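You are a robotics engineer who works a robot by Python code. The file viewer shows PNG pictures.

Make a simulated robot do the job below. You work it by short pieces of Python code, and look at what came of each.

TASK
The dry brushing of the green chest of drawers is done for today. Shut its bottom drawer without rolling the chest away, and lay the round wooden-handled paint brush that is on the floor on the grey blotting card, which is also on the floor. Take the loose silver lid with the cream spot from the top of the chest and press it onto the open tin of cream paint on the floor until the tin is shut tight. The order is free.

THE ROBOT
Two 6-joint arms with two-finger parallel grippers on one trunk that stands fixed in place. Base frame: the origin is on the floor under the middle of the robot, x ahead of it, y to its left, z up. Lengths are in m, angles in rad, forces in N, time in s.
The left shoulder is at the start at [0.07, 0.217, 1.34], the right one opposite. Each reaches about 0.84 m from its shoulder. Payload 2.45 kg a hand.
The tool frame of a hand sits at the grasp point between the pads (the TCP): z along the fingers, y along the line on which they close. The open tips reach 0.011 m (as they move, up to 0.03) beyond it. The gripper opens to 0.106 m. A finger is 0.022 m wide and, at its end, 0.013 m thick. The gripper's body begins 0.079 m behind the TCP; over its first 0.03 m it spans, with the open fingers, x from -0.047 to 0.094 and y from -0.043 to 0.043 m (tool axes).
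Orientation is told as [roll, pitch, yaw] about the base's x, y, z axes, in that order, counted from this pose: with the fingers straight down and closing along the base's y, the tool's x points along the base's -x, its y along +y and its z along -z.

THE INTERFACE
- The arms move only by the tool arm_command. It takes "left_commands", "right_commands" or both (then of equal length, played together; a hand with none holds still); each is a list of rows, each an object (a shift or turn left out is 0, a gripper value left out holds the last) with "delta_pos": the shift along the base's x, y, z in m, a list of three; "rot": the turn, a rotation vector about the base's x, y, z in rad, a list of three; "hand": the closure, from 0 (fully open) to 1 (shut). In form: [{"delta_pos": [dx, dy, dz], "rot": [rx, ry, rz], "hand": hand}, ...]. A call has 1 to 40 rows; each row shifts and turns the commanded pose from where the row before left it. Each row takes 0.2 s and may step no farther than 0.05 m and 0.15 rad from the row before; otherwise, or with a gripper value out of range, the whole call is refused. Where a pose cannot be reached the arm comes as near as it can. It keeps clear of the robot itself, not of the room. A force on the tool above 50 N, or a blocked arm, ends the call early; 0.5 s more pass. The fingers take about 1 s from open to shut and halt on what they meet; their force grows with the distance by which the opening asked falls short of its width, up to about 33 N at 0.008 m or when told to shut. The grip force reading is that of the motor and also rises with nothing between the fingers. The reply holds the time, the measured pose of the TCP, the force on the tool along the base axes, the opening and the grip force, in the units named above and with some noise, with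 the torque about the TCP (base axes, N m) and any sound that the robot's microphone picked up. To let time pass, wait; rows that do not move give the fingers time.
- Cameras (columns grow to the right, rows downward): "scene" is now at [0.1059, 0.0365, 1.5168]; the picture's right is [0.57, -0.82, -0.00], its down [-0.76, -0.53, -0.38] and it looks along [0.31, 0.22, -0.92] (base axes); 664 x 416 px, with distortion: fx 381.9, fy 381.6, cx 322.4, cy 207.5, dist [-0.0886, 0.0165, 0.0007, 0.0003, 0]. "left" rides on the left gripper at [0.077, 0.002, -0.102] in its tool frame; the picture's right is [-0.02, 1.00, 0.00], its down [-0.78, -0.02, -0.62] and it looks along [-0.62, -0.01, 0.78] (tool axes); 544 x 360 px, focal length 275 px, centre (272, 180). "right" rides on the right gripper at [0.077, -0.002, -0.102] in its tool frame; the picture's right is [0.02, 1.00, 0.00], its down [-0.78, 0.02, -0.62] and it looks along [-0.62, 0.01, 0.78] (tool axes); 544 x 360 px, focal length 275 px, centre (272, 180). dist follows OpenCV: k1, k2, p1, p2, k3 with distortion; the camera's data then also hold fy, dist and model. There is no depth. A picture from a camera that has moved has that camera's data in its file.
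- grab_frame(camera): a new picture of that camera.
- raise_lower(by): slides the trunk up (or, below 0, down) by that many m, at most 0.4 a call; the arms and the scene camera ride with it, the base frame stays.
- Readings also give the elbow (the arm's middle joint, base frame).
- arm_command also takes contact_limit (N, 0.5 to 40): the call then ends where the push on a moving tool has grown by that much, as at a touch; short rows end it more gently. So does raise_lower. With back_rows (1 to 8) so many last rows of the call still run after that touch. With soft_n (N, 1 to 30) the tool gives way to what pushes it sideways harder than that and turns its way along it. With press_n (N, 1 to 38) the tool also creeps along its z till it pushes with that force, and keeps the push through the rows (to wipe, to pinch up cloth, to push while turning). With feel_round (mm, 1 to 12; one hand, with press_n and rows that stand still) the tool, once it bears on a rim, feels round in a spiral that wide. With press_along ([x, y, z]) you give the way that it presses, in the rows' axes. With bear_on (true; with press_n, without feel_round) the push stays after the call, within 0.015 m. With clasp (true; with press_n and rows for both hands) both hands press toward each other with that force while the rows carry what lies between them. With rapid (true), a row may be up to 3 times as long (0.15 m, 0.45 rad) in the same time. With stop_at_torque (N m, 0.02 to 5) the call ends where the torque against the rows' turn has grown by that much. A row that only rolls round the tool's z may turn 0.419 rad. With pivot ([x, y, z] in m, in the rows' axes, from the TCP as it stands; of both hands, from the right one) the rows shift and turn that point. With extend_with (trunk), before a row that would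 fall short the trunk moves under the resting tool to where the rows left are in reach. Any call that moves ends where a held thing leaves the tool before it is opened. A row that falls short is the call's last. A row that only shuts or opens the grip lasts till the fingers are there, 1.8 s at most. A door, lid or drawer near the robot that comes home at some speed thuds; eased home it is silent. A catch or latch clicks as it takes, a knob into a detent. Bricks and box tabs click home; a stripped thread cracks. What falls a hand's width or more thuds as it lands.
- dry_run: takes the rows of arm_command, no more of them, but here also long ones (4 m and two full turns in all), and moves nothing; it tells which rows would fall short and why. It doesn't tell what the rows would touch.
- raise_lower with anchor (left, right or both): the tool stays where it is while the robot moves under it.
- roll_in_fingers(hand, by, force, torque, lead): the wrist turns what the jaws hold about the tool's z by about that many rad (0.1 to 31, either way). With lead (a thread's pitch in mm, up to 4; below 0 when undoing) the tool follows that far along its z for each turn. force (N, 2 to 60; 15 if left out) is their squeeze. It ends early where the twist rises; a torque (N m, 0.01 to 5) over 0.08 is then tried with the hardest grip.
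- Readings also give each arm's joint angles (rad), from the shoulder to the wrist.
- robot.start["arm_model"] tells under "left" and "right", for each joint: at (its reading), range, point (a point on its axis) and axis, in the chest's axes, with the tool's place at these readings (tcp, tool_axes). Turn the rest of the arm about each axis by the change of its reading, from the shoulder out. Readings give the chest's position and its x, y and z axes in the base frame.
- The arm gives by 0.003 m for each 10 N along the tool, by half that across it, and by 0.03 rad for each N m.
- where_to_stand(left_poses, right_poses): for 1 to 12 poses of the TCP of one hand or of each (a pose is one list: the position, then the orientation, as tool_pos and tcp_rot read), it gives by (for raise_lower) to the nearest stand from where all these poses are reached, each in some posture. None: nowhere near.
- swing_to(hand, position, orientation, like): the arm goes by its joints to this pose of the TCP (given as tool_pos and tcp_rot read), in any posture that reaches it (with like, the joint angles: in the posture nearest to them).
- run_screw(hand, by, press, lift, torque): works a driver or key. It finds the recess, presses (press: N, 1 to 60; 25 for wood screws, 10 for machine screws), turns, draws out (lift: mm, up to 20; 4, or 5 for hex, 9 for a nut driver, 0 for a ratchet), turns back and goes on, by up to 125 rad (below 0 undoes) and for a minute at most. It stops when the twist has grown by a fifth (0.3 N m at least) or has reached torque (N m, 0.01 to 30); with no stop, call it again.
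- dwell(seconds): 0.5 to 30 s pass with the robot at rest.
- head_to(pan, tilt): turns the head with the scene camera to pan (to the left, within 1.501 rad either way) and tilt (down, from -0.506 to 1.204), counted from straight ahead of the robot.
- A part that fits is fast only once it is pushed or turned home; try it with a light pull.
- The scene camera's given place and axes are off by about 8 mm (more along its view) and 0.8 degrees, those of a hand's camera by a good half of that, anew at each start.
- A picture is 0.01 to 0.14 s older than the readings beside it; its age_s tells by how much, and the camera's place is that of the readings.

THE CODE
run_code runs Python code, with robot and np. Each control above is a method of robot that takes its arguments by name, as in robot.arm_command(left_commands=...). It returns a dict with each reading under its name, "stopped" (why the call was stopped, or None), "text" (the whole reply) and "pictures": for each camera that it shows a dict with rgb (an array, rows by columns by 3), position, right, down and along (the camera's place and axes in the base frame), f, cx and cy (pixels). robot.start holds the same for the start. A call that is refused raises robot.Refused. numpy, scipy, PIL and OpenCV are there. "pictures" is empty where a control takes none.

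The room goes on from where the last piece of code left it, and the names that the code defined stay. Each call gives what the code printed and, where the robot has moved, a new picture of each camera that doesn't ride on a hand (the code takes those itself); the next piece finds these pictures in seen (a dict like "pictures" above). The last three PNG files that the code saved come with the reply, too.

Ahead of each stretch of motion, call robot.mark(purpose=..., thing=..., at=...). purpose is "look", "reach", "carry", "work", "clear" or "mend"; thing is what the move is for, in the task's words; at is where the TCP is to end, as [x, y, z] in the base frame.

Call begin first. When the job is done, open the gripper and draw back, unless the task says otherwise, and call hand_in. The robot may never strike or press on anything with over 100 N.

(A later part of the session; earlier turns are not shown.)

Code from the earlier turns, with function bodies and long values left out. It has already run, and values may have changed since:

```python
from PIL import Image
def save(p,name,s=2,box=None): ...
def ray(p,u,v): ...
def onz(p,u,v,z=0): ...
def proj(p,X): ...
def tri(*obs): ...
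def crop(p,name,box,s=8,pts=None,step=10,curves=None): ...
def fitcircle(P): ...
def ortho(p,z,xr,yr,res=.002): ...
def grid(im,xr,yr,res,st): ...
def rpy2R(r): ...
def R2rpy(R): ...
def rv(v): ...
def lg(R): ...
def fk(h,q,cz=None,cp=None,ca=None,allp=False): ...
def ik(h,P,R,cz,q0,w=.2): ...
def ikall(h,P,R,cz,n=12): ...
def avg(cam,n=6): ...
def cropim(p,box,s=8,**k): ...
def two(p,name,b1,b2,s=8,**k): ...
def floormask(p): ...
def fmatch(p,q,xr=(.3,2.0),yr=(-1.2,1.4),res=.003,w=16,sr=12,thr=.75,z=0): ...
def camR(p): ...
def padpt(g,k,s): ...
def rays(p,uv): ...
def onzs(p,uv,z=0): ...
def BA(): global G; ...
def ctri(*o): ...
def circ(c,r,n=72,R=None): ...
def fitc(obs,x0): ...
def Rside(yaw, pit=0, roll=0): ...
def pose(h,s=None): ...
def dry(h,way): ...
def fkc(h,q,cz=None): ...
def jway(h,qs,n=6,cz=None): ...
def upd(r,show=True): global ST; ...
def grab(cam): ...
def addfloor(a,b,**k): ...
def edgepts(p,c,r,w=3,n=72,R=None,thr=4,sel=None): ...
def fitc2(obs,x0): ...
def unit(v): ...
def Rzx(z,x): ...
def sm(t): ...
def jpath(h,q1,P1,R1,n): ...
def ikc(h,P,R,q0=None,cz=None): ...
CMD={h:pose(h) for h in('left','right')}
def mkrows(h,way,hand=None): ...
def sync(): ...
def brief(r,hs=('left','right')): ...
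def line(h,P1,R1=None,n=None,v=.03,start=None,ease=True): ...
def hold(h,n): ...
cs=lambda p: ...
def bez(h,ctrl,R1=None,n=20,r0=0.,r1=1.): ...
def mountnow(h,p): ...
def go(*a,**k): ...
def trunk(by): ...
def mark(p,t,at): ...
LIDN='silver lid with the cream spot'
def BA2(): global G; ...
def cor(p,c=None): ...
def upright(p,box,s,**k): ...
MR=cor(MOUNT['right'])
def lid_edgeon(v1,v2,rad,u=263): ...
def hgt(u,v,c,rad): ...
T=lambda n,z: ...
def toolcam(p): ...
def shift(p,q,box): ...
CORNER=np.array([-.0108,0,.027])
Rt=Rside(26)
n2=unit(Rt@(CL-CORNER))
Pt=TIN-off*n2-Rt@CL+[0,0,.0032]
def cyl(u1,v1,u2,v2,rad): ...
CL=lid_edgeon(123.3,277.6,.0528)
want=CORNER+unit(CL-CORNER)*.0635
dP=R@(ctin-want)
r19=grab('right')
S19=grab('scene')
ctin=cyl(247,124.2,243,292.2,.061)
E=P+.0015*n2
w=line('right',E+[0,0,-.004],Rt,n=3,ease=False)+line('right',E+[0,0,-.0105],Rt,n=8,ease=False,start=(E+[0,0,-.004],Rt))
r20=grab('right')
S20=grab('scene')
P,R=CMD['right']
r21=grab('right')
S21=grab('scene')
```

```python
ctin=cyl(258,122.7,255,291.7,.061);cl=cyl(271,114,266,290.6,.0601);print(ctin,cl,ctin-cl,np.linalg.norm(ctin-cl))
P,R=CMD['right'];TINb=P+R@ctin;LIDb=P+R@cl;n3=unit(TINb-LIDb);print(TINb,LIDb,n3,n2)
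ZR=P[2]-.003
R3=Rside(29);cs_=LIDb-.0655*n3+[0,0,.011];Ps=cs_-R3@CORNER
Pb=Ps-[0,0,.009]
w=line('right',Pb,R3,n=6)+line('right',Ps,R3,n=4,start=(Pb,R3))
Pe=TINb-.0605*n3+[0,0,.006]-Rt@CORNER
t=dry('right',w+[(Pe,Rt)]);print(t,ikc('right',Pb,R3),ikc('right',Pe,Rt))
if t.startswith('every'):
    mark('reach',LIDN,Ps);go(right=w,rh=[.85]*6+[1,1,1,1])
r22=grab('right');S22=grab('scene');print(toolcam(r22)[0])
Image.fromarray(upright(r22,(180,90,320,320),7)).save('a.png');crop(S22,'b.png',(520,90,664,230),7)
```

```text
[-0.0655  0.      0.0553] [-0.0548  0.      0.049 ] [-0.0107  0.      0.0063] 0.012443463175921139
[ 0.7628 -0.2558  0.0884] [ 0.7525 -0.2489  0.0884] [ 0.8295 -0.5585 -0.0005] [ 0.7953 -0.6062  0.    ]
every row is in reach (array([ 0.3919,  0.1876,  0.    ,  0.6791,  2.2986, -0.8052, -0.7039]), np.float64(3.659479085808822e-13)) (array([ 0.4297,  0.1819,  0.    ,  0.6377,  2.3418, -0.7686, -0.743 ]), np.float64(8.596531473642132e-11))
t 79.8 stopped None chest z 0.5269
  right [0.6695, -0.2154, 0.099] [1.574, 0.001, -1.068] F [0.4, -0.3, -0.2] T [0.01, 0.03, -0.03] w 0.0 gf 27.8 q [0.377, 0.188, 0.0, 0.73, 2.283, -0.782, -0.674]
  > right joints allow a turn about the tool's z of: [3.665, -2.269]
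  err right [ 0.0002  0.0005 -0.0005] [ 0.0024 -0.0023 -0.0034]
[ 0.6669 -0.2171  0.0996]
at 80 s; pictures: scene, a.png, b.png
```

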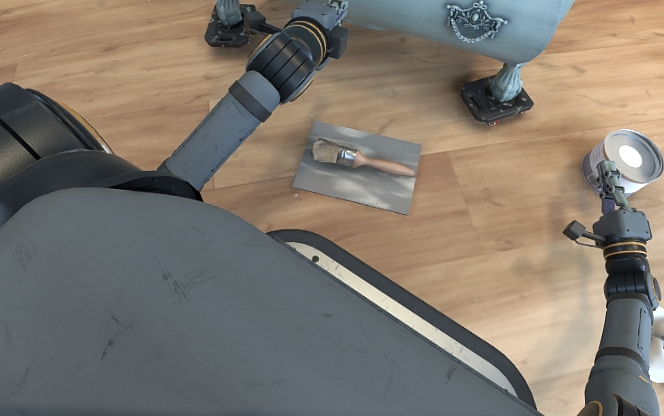

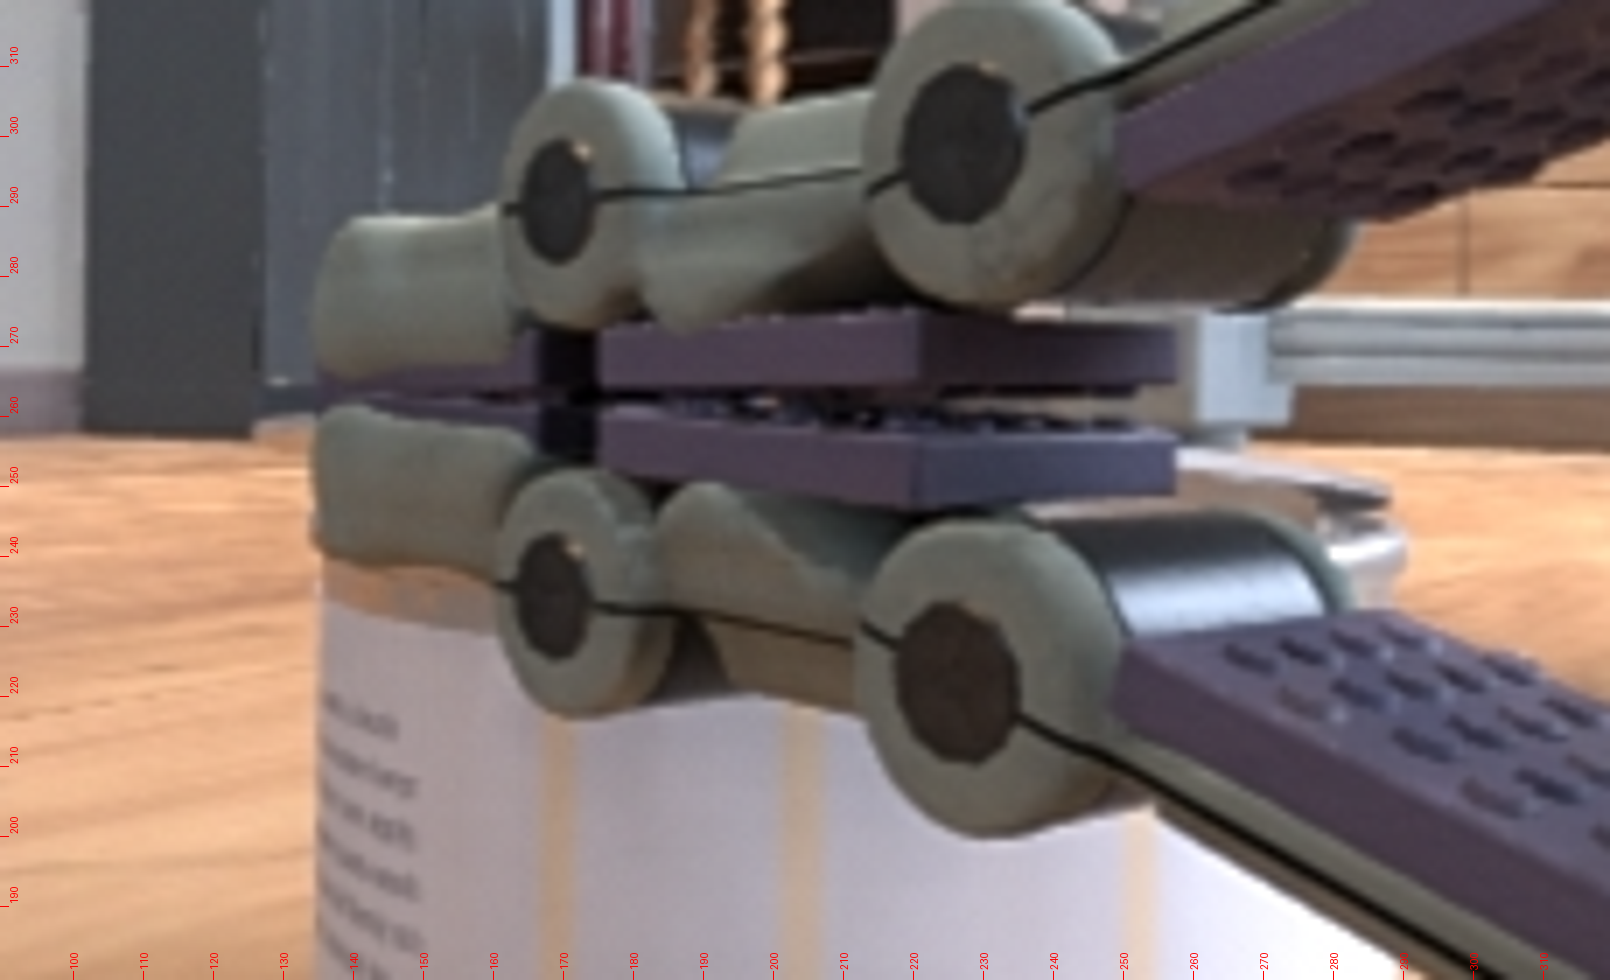

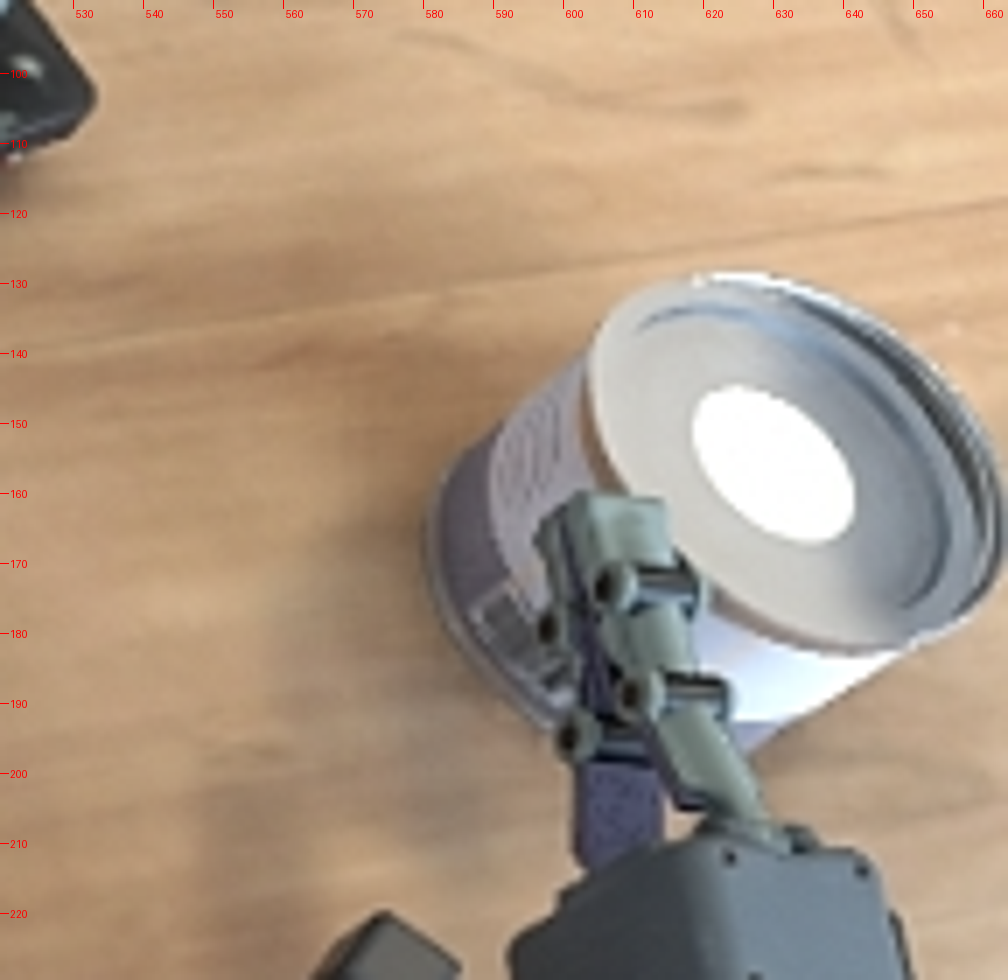

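```python
P,R=CMD['right'];ctin=cyl(244,133.8,241,290.6,.061);cl=cyl(257,125.7,249,288.3,.0601);print(ctin,cl,R@(ctin-cl),np.linalg.norm(cl-CORNER),np.linalg.norm(ctin-CORNER),R@unit(ctin-CORNER))
c0=P+R@CORNER;R4=Rside(28);A=c0+.005*n3+[0,0,.001];Bp=c0+.0115*n3-[0,0,.003]
w=line('right',A-R4@CORNER,R4,n=3,ease=False)+line('right',Bp-R4@CORNER,R4,n=6,ease=False,start=(A-R4@CORNER,R4));print(dry('right',w))
mark('work',LIDN,Pe);go(right=w,contact_limit=3)
r23=grab('right');S23=grab('scene');print(toolcam(r23)[0])
Image.fromarray(upright(r23,(180,90,320,320),7)).save('a.png');crop(S23,'b.png',(564,112,664,212),10)
```

```text
[-0.0795  0.      0.064 ] [-0.0685  0.      0.0584] [ 0.0102 -0.007   0.    ] 0.06572393600054362 0.07804503955007949 [ 0.8406 -0.5417  0.0002]
every row is in reach
t 82.0 stopped None chest z 0.5269
  right [0.6799, -0.2204, 0.0941] [1.575, -0.001, -1.075] F [0.1, 0.0, 0.2] T [-0.01, -0.01, -0.03] w 0.0 gf 27.3 q [0.459, 0.185, 0.0, 0.586, 2.318, -0.822, -0.737]
  > right joints allow a turn about the tool's z of: [3.665, -2.269]
  err right [ 0.001   0.0013 -0.0022] [ 0.0011 -0.0042  0.0071]
[ 0.6782 -0.2208  0.0963]
at 82 s; pictures: scene, a.png, b.png
```

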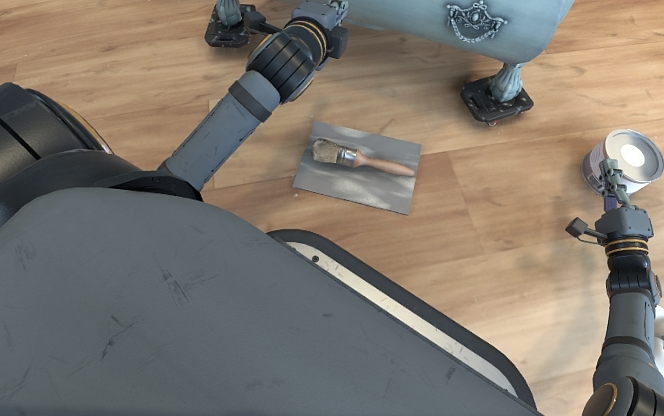

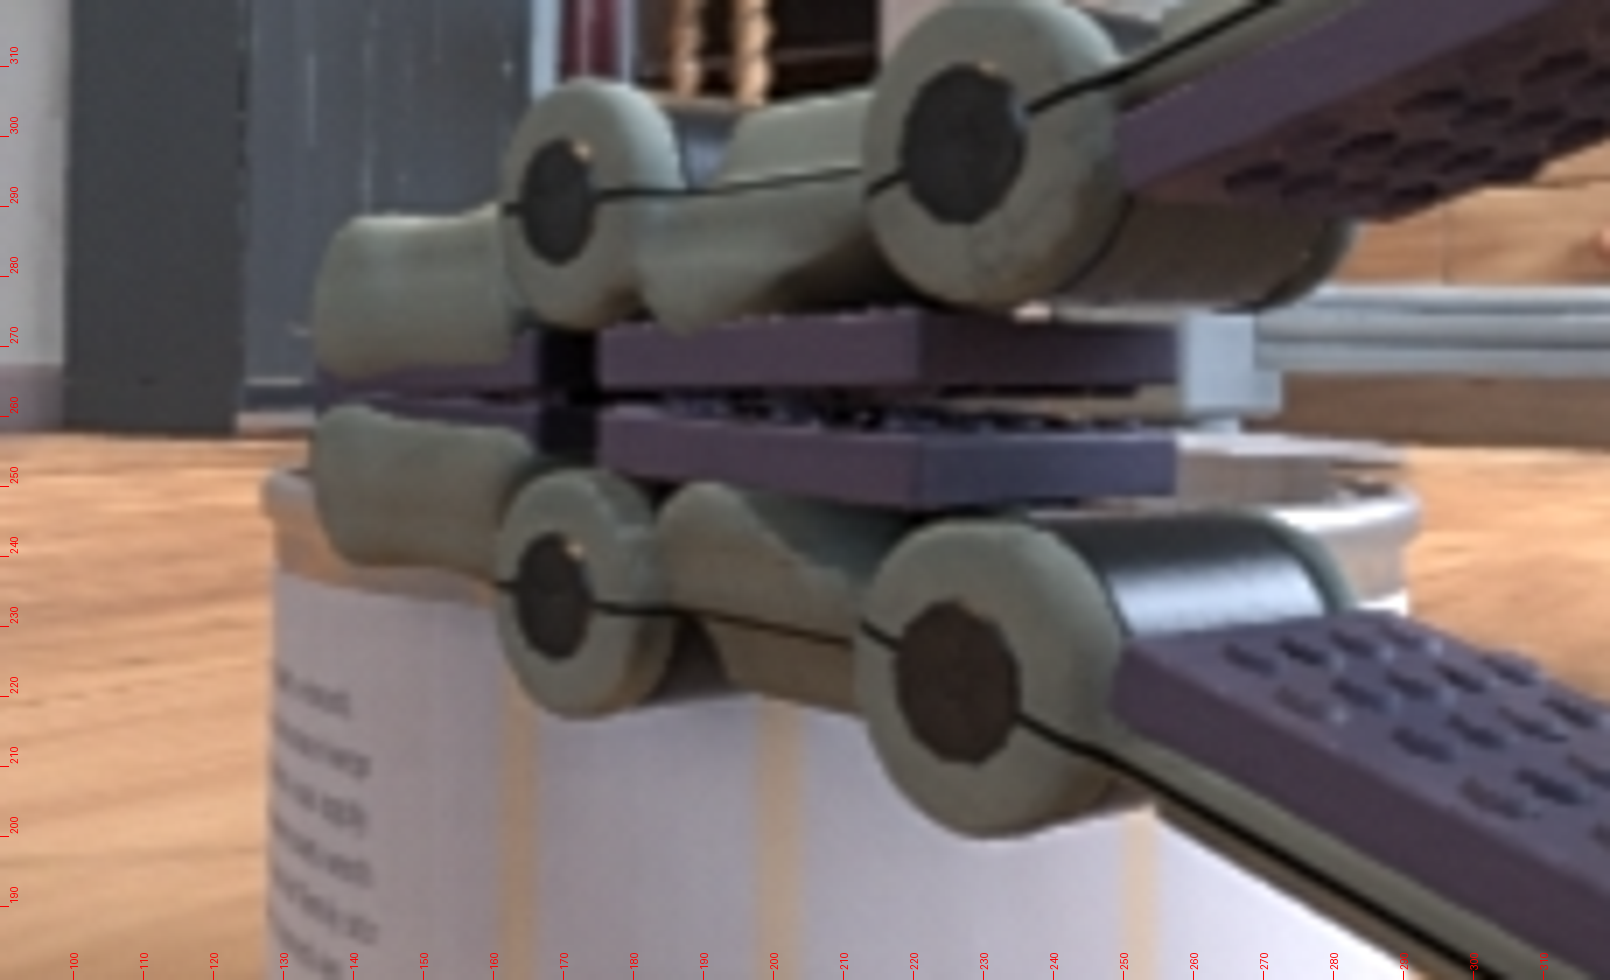

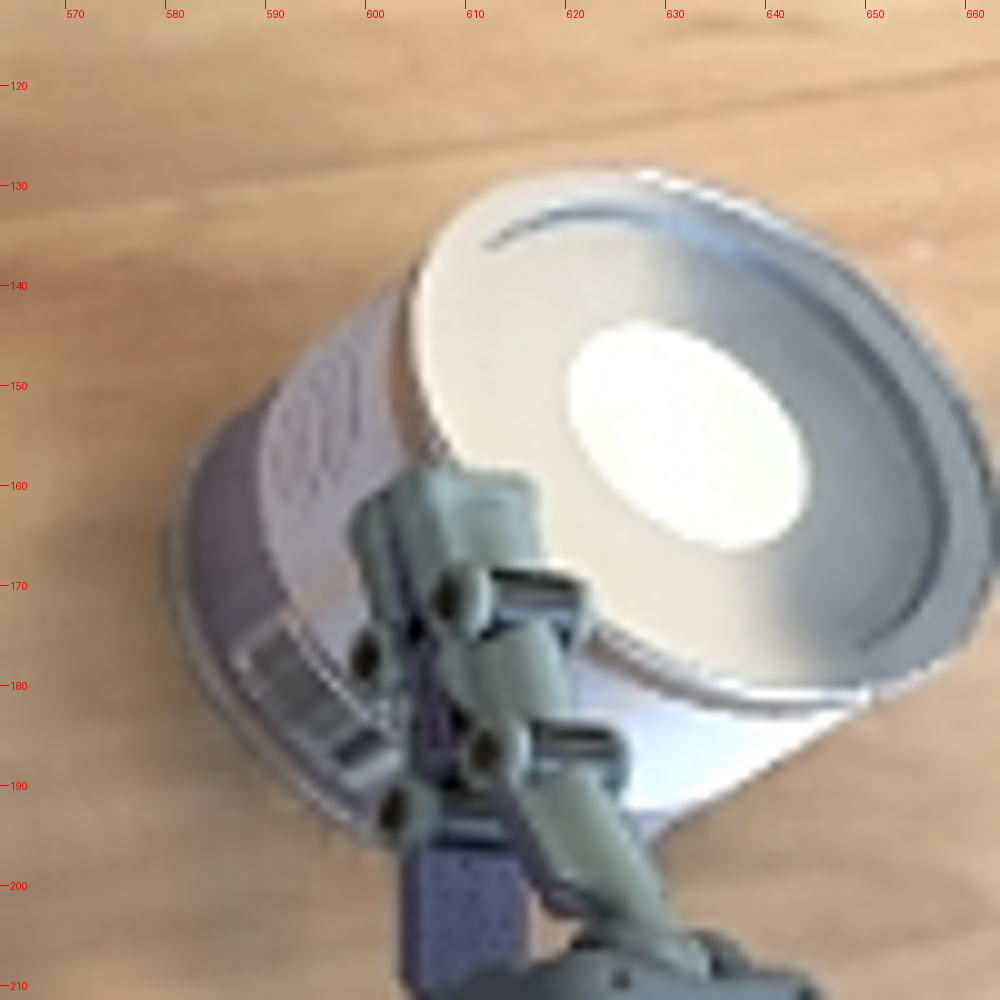

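```python
P,R=CMD['right'];ctin=cyl(249,127.2,246,292.3,.061);cl=cyl(258.5,123.5,254.5,291,.0601);print(ctin,cl,R@(ctin-cl),np.linalg.norm(cl-CORNER),np.linalg.norm(ctin-CORNER),R@unit(ctin-CORNER))
n4=unit(unit(R@(ctin-cl))+2*R@unit(ctin-CORNER));dd=np.linalg.norm(ctin-CORNER)-.0608;print(n4,dd)
w=line('right',P+dd*n4-[0,0,.003],n=6,ease=False);print(dry('right',w))
go(right=w,contact_limit=2.5)
r24=grab('right');S24=grab('scene');print(toolcam(r24)[0])
Image.fromarray(upright(r24,(180,90,320,320),7)).save('a.png');crop(S24,'b.png',(564,112,664,212),10)
```

```text
[-0.0704  0.      0.0576] [-0.0646  0.      0.0542] [ 0.0057 -0.0036  0.    ] 0.060310012271920094 0.0670015174969396 [ 0.822  -0.5694  0.001 ]
[ 0.8306 -0.5568  0.001 ] 0.006201517496939597
every row is in reach
t 83.3 stopped stopped in row 4 (right hand): the force on the tool changed by as much as was asked; the commanded pose now lies on the row's line, as far along as the tool got chest z 0.5269
  right [0.6808, -0.223, 0.0941] [1.572, 0.001, -1.076] F [-0.4, 0.5, 0.6] T [0.0, 0.0, 0.01] w 0.0 gf 27.2 q [0.48, 0.185, 0.0, 0.55, 2.323, -0.834, -0.75]
  > right joints allow a turn about the tool's z of: [3.665, -2.269]
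  > stopped in row 4 (right hand): the force on the tool changed by as much as was asked; the commanded pose now lies on the row's line, as far along as the tool got
  err right [-0.0036  0.0017  0.0015] [0.0011 0.0009 0.0036]
[ 0.6809 -0.2228  0.0936]
at 83 s; pictures: scene, a.png, b.png
```

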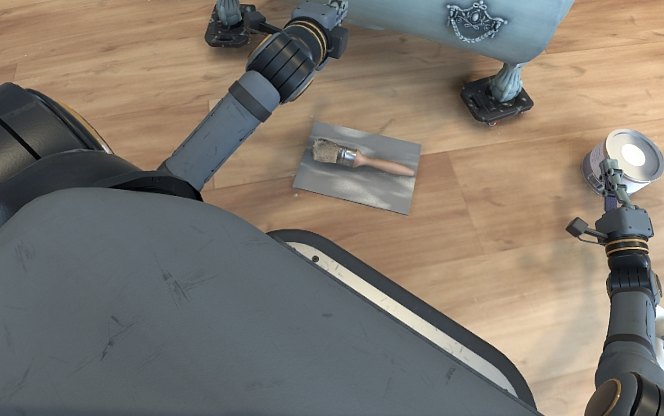

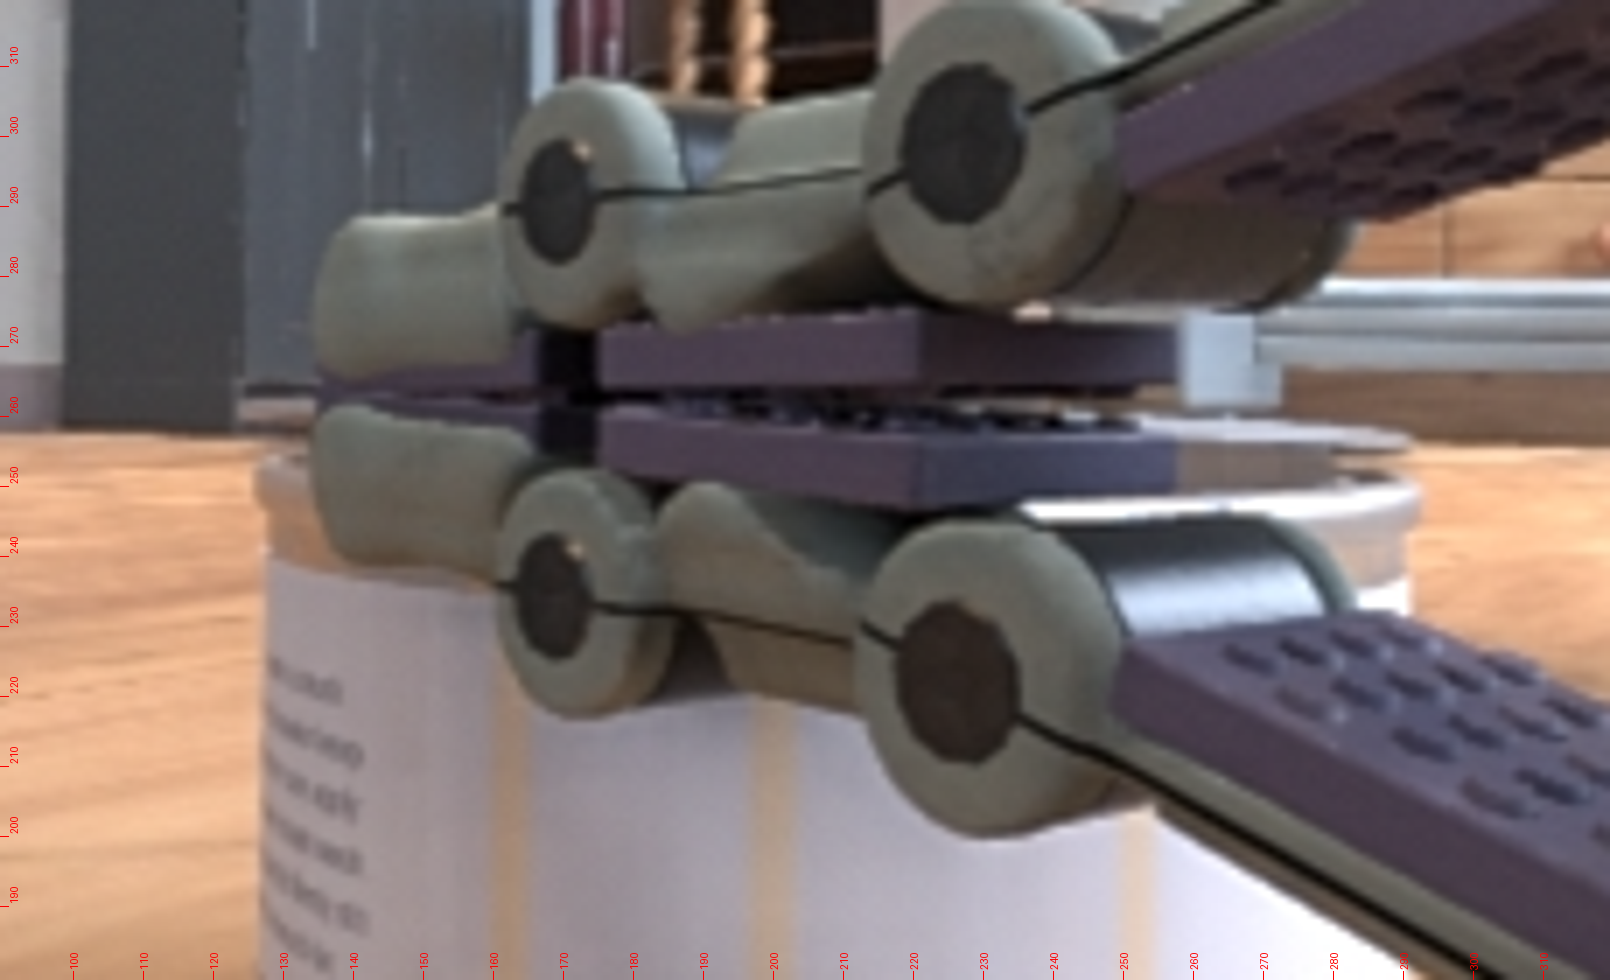

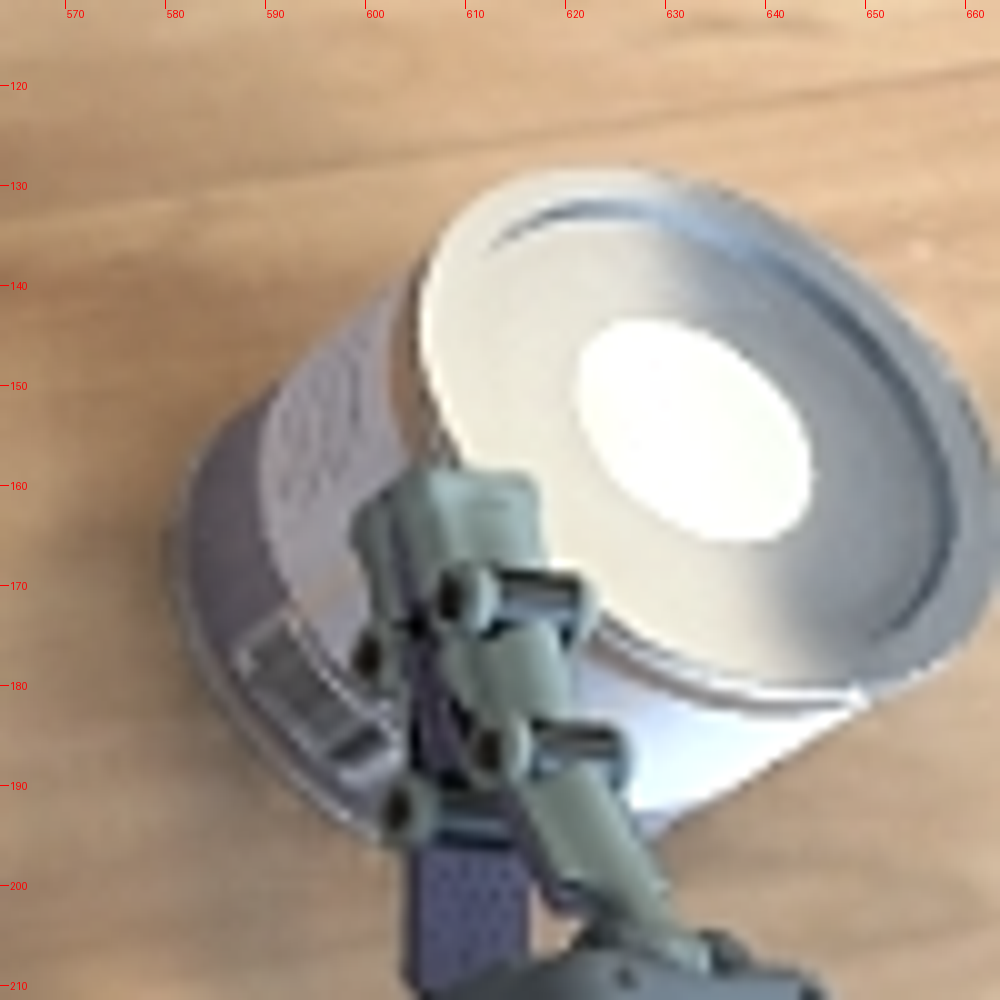

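```python
P,R=CMD['right'];ctin=cyl(251,125.7,248,292.8,.061);cl=cyl(261,123.8,256.5,291.3,.0601);print(ctin,cl,R@(ctin-cl),np.linalg.norm(cl-CORNER),np.linalg.norm(ctin-CORNER),R@unit(ctin-CORNER))
print('tin shift',shift(S22,S24,(580,140,598,195)),shift(S22,S24,(380,130,470,230)))
dd=np.linalg.norm(ctin-CORNER)-.0610
w=line('right',P+dd*n4,n=5,ease=False);print(dd,dry('right',w))
go(right=w,contact_limit=3.5)
r25=grab('right');S25=grab('scene');print(toolcam(r25)[0])
print('tin shift',shift(S22,S25,(580,140,598,195)),shift(S22,S25,(380,130,470,230)))
Image.fromarray(upright(r25,(180,90,320,320),7)).save('a.png');crop(S25,'b.png',(564,112,664,212),10)
```

```text
[-0.0684  0.      0.0561] [-0.0647  0.      0.0541] [ 0.0035 -0.0023 -0.    ] 0.06036970321347269 0.06453650787560296 [ 0.8206 -0.5715 -0.0004]
tin shift [0.0825 0.302 ] [-0.0302  0.0116]
0.0035365078756029594 every row is in reach
t 85.2 stopped stopped in row 5 (right hand): the force on the tool changed by as much as was asked; the commanded pose now lies on the row's line, as far along as the tool got chest z 0.5269
  right [0.6814, -0.2223, 0.0943] [1.572, 0.001, -1.078] F [-0.9, -0.6, -0.1] T [0.01, 0.01, 0.05] w 0.0 gf 27.2 q [0.475, 0.187, 0.0, 0.562, 2.32, -0.829, -0.744]
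  > right joints allow a turn about the tool's z of: [3.665, -2.269]
  > stopped in row 5 (right hand): the force on the tool changed by as much as was asked; the commanded pose now lies on the row's line, as far along as the tool got
  err right [-0.0023  0.0027  0.0002] [-0.     0.    -0.002]
[ 0.6812 -0.2238  0.0936]
tin shift [0.1738 0.2285] [-0.0273  0.0126]
at 85 s; pictures: scene, a.png, b.png
```

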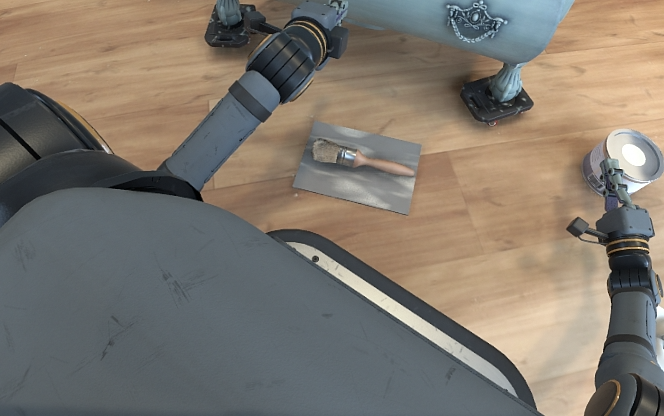

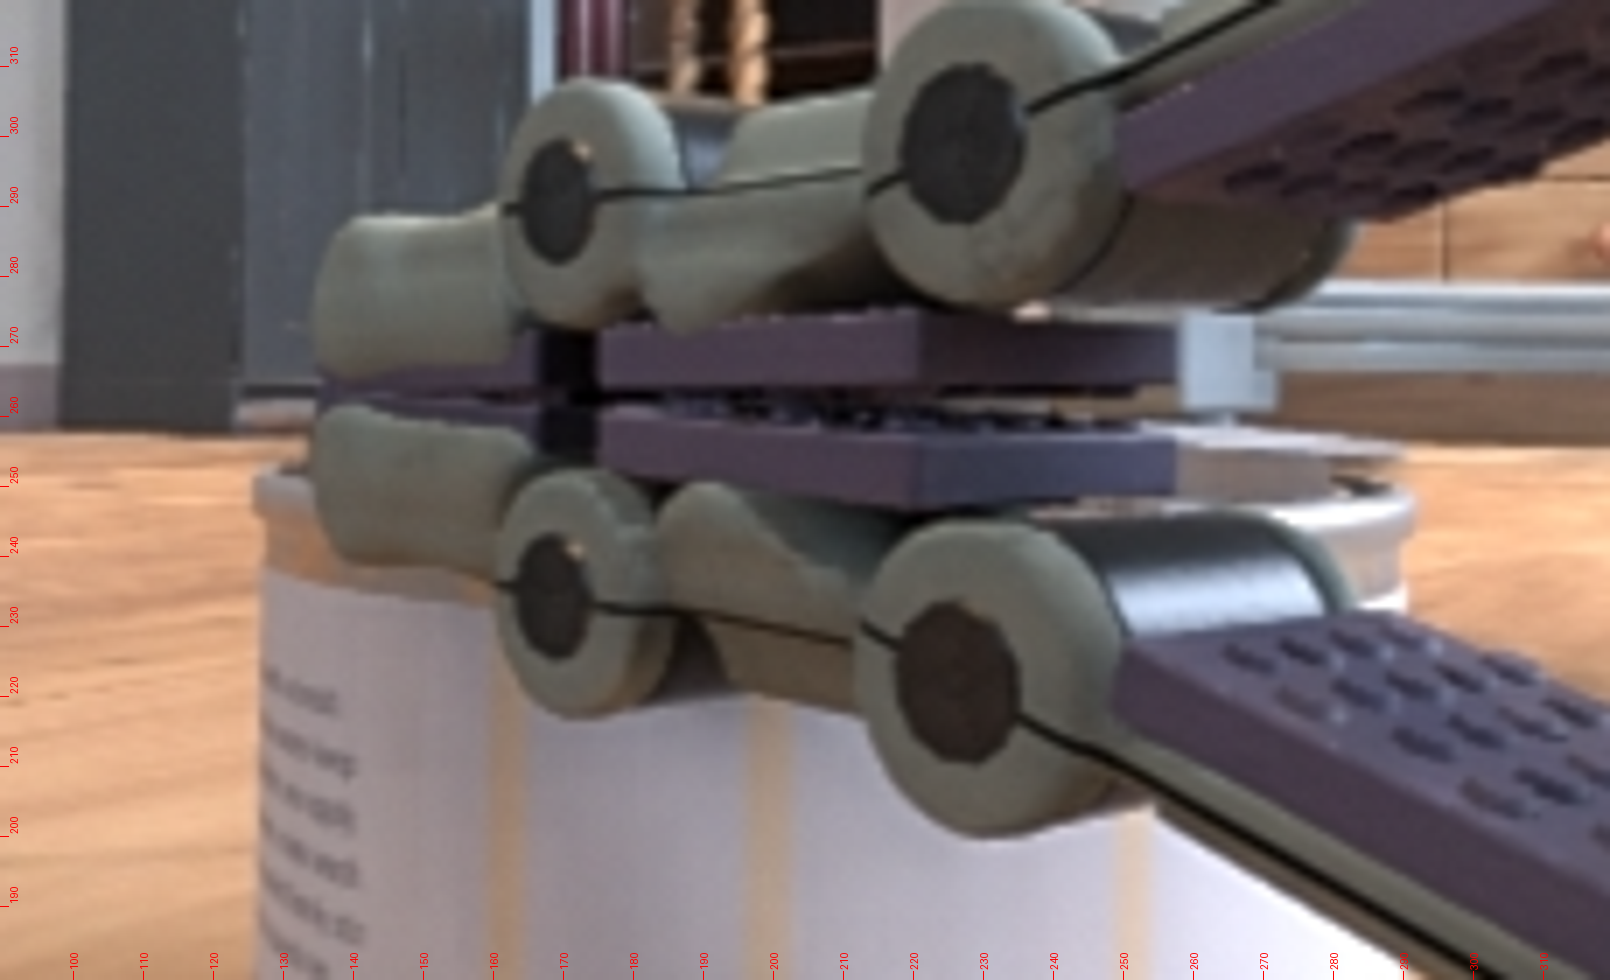

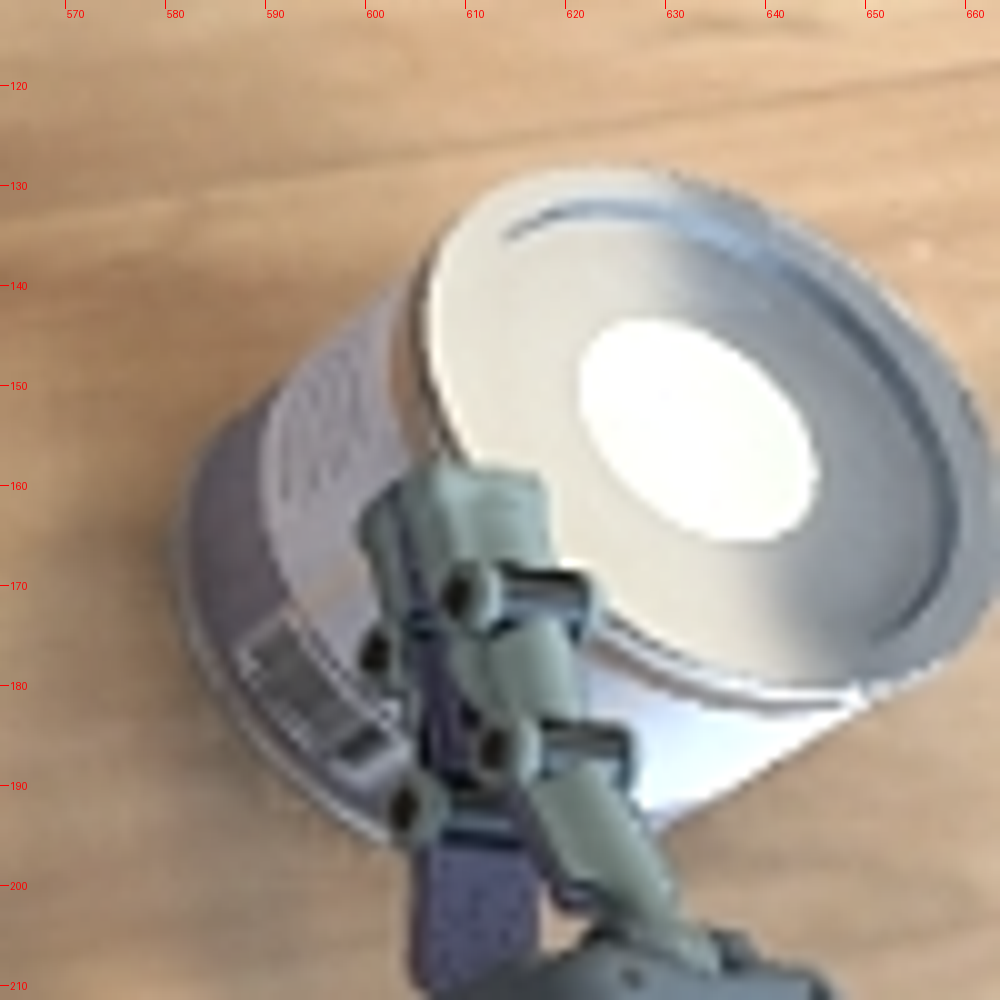

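```python
P,R=CMD['right'];ctin=cyl(249.5,125.3,246,292.0,.061);cl=cyl(260,123.6,254.5,290.2,.0601);print(R@(ctin-cl),np.linalg.norm(ctin-CORNER))
E=P+.009*n4+[0,0,.017]
w=bez('right',[P-.006*n4,P-.005*n4+[0,0,.024],E],n=9);print(np.array([[(p-P)@n4,p[2]-P[2]] for p,_ in w]))
t=dry('right',w+[(E-[0,0,.013]+.004*n4,R)]);print(t,ikc('right',E-[0,0,.013]+.004*n4,R))
if t.startswith('every'):
    mark('reach',LIDN,E);go(right=w)
r26=grab('right');S26=grab('scene');print(toolcam(r26)[0])
Image.fromarray(upright(r26,(180,90,320,320),7)).save('a.png');crop(S26,'b.png',(564,112,664,212),10)
```

```text
[ 0.0029 -0.0022 -0.    ] 0.06479151216015856
[[-0.001   0.0002]
 [-0.0026  0.0022]
 [-0.0034  0.0059]
 [-0.0031  0.0104]
 [-0.0015  0.0148]
 [ 0.0019  0.0178]
 [ 0.0056  0.0182]
 [ 0.0081  0.0174]
 [ 0.009   0.017 ]]
every row is in reach (array([ 0.5241,  0.1974,  0.    ,  0.4932,  2.3206, -0.8501, -0.7478]), np.float64(4.2331775659327855e-08))
t 87.4 stopped None chest z 0.5269
  right [0.6899, -0.2268, 0.1105] [1.575, 0.002, -1.075] F [0.2, -0.1, 0.3] T [-0.02, 0.03, -0.02] w 0.0 gf 27.3 q [0.461, 0.201, 0.0, 0.639, 2.279, -0.796, -0.668]
  > right joints allow a turn about the tool's z of: [3.665, -2.269]
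  err right [ 0.001   0.0005 -0.0008] [ 0.0023 -0.0022  0.003 ]
[ 0.6891 -0.228   0.1112]
at 87 s; pictures: scene, a.png, b.png
```

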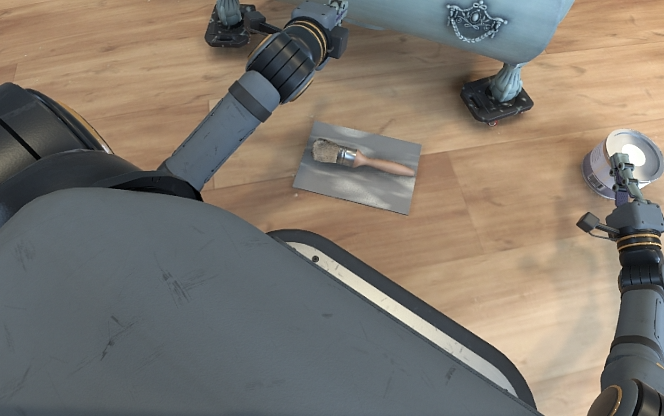

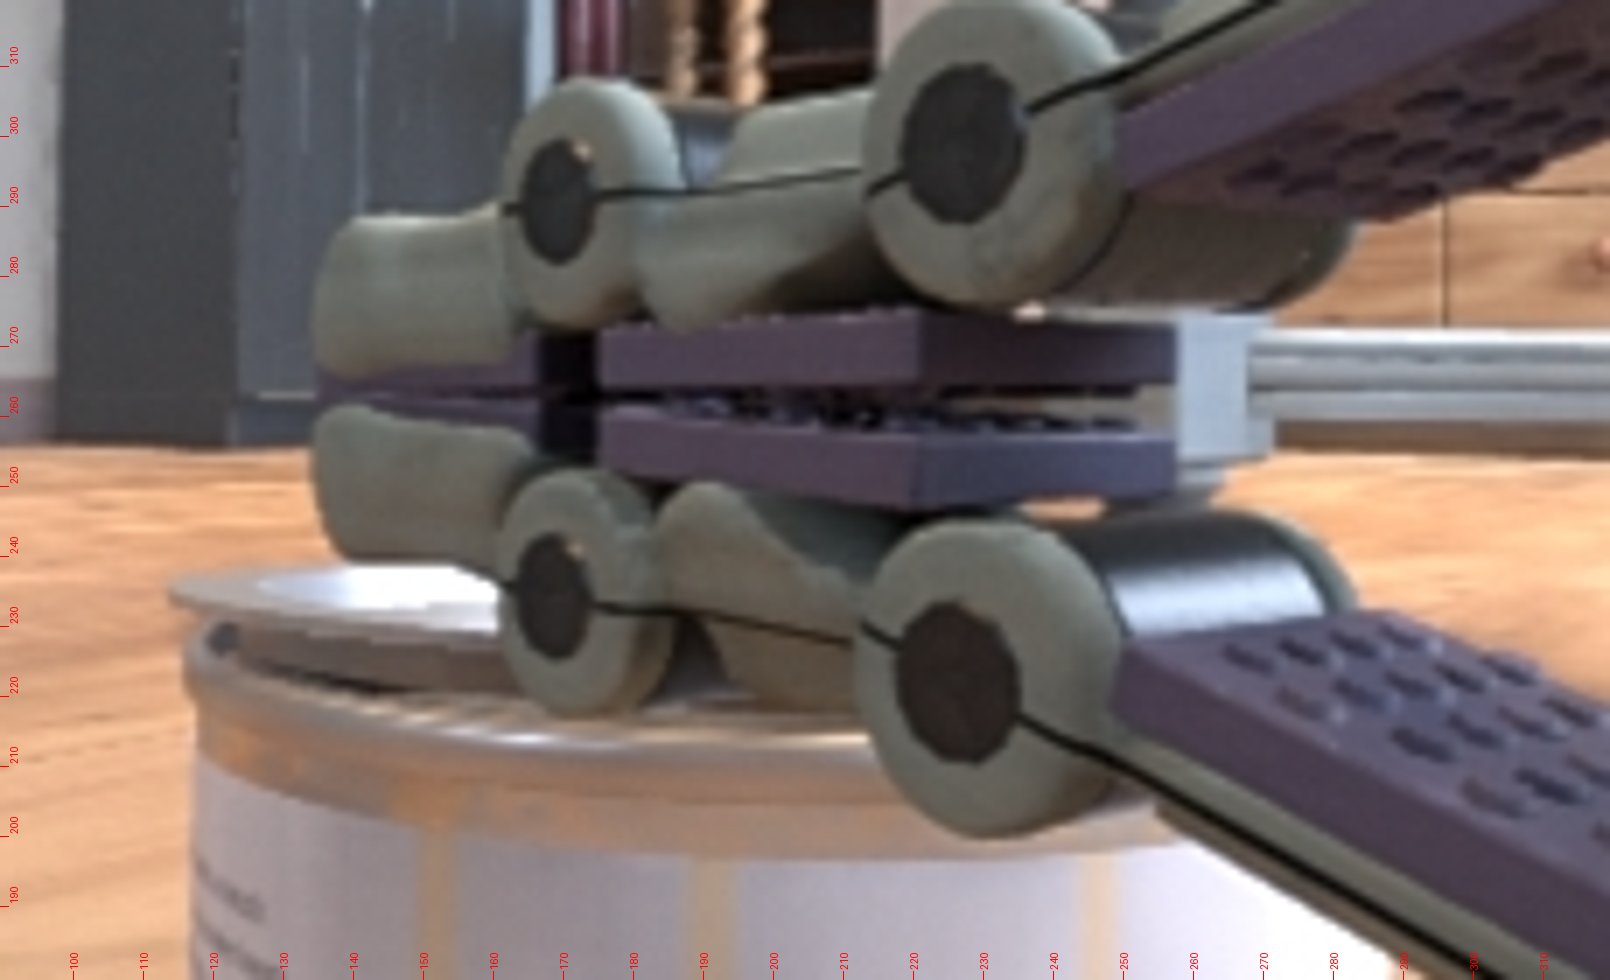

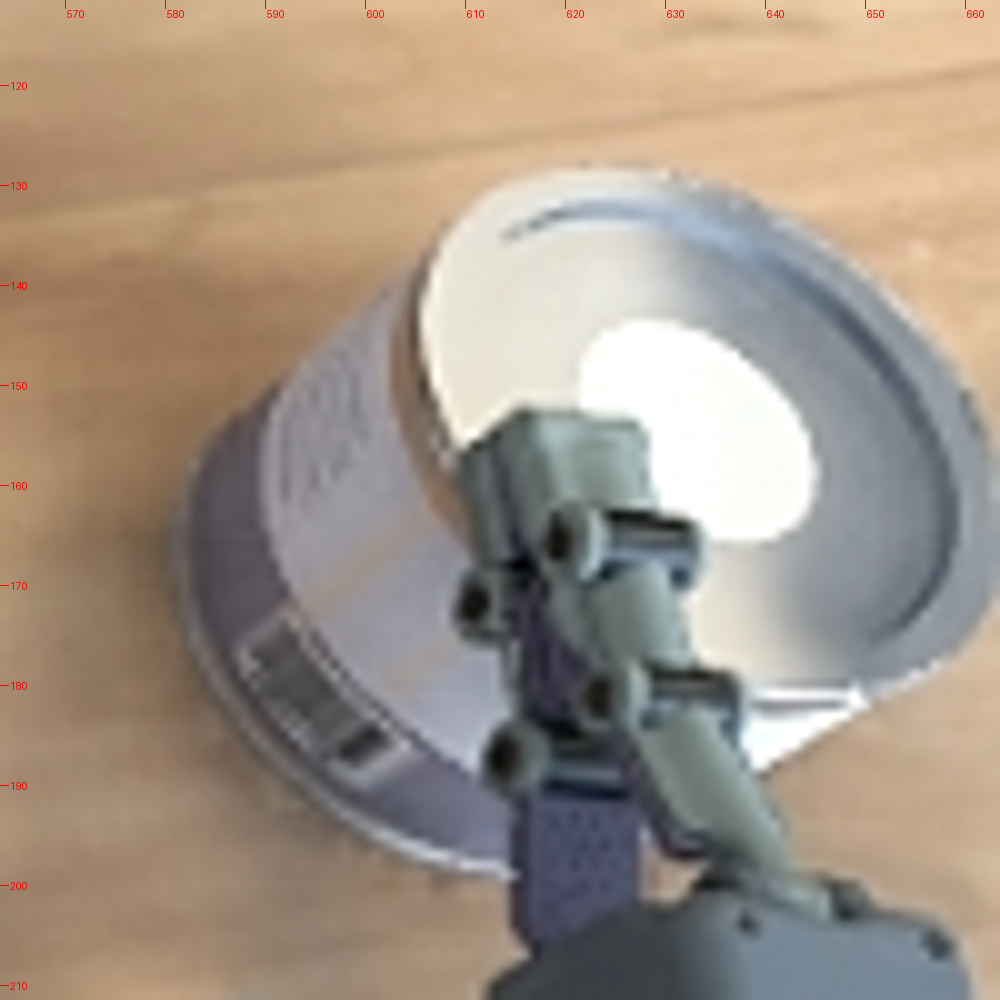

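```python
P,R=CMD['right'];E=P+[0,0,-.012]+.001*n4
mark('work',LIDN,E);go(right=line('right',E,n=12,ease=False),contact_limit=7)
r27=grab('right');S27=grab('scene');print(toolcam(r27)[0])
Image.fromarray(upright(r27,(180,90,320,320),7)).save('a.png');crop(S27,'b.png',(564,112,664,212),10)
```

```text
t 90.1 stopped None chest z 0.5268
  right [0.691, -0.2297, 0.1018] [1.579, 0.0, -1.074] F [-2.8, 0.0, 5.6] T [0.01, -0.1, -0.03] w 0.0 gf 27.2 q [0.524, 0.195, 0.0, 0.504, 2.32, -0.85, -0.745]
  > right joints allow a turn about the tool's z of: [3.665, -2.269]
  err right [ 0.0009 -0.002   0.0028] [ 0.0016 -0.0059  0.0029]
[ 0.689  -0.2286  0.1034]
at 90 s; pictures: scene, a.png, b.png
```

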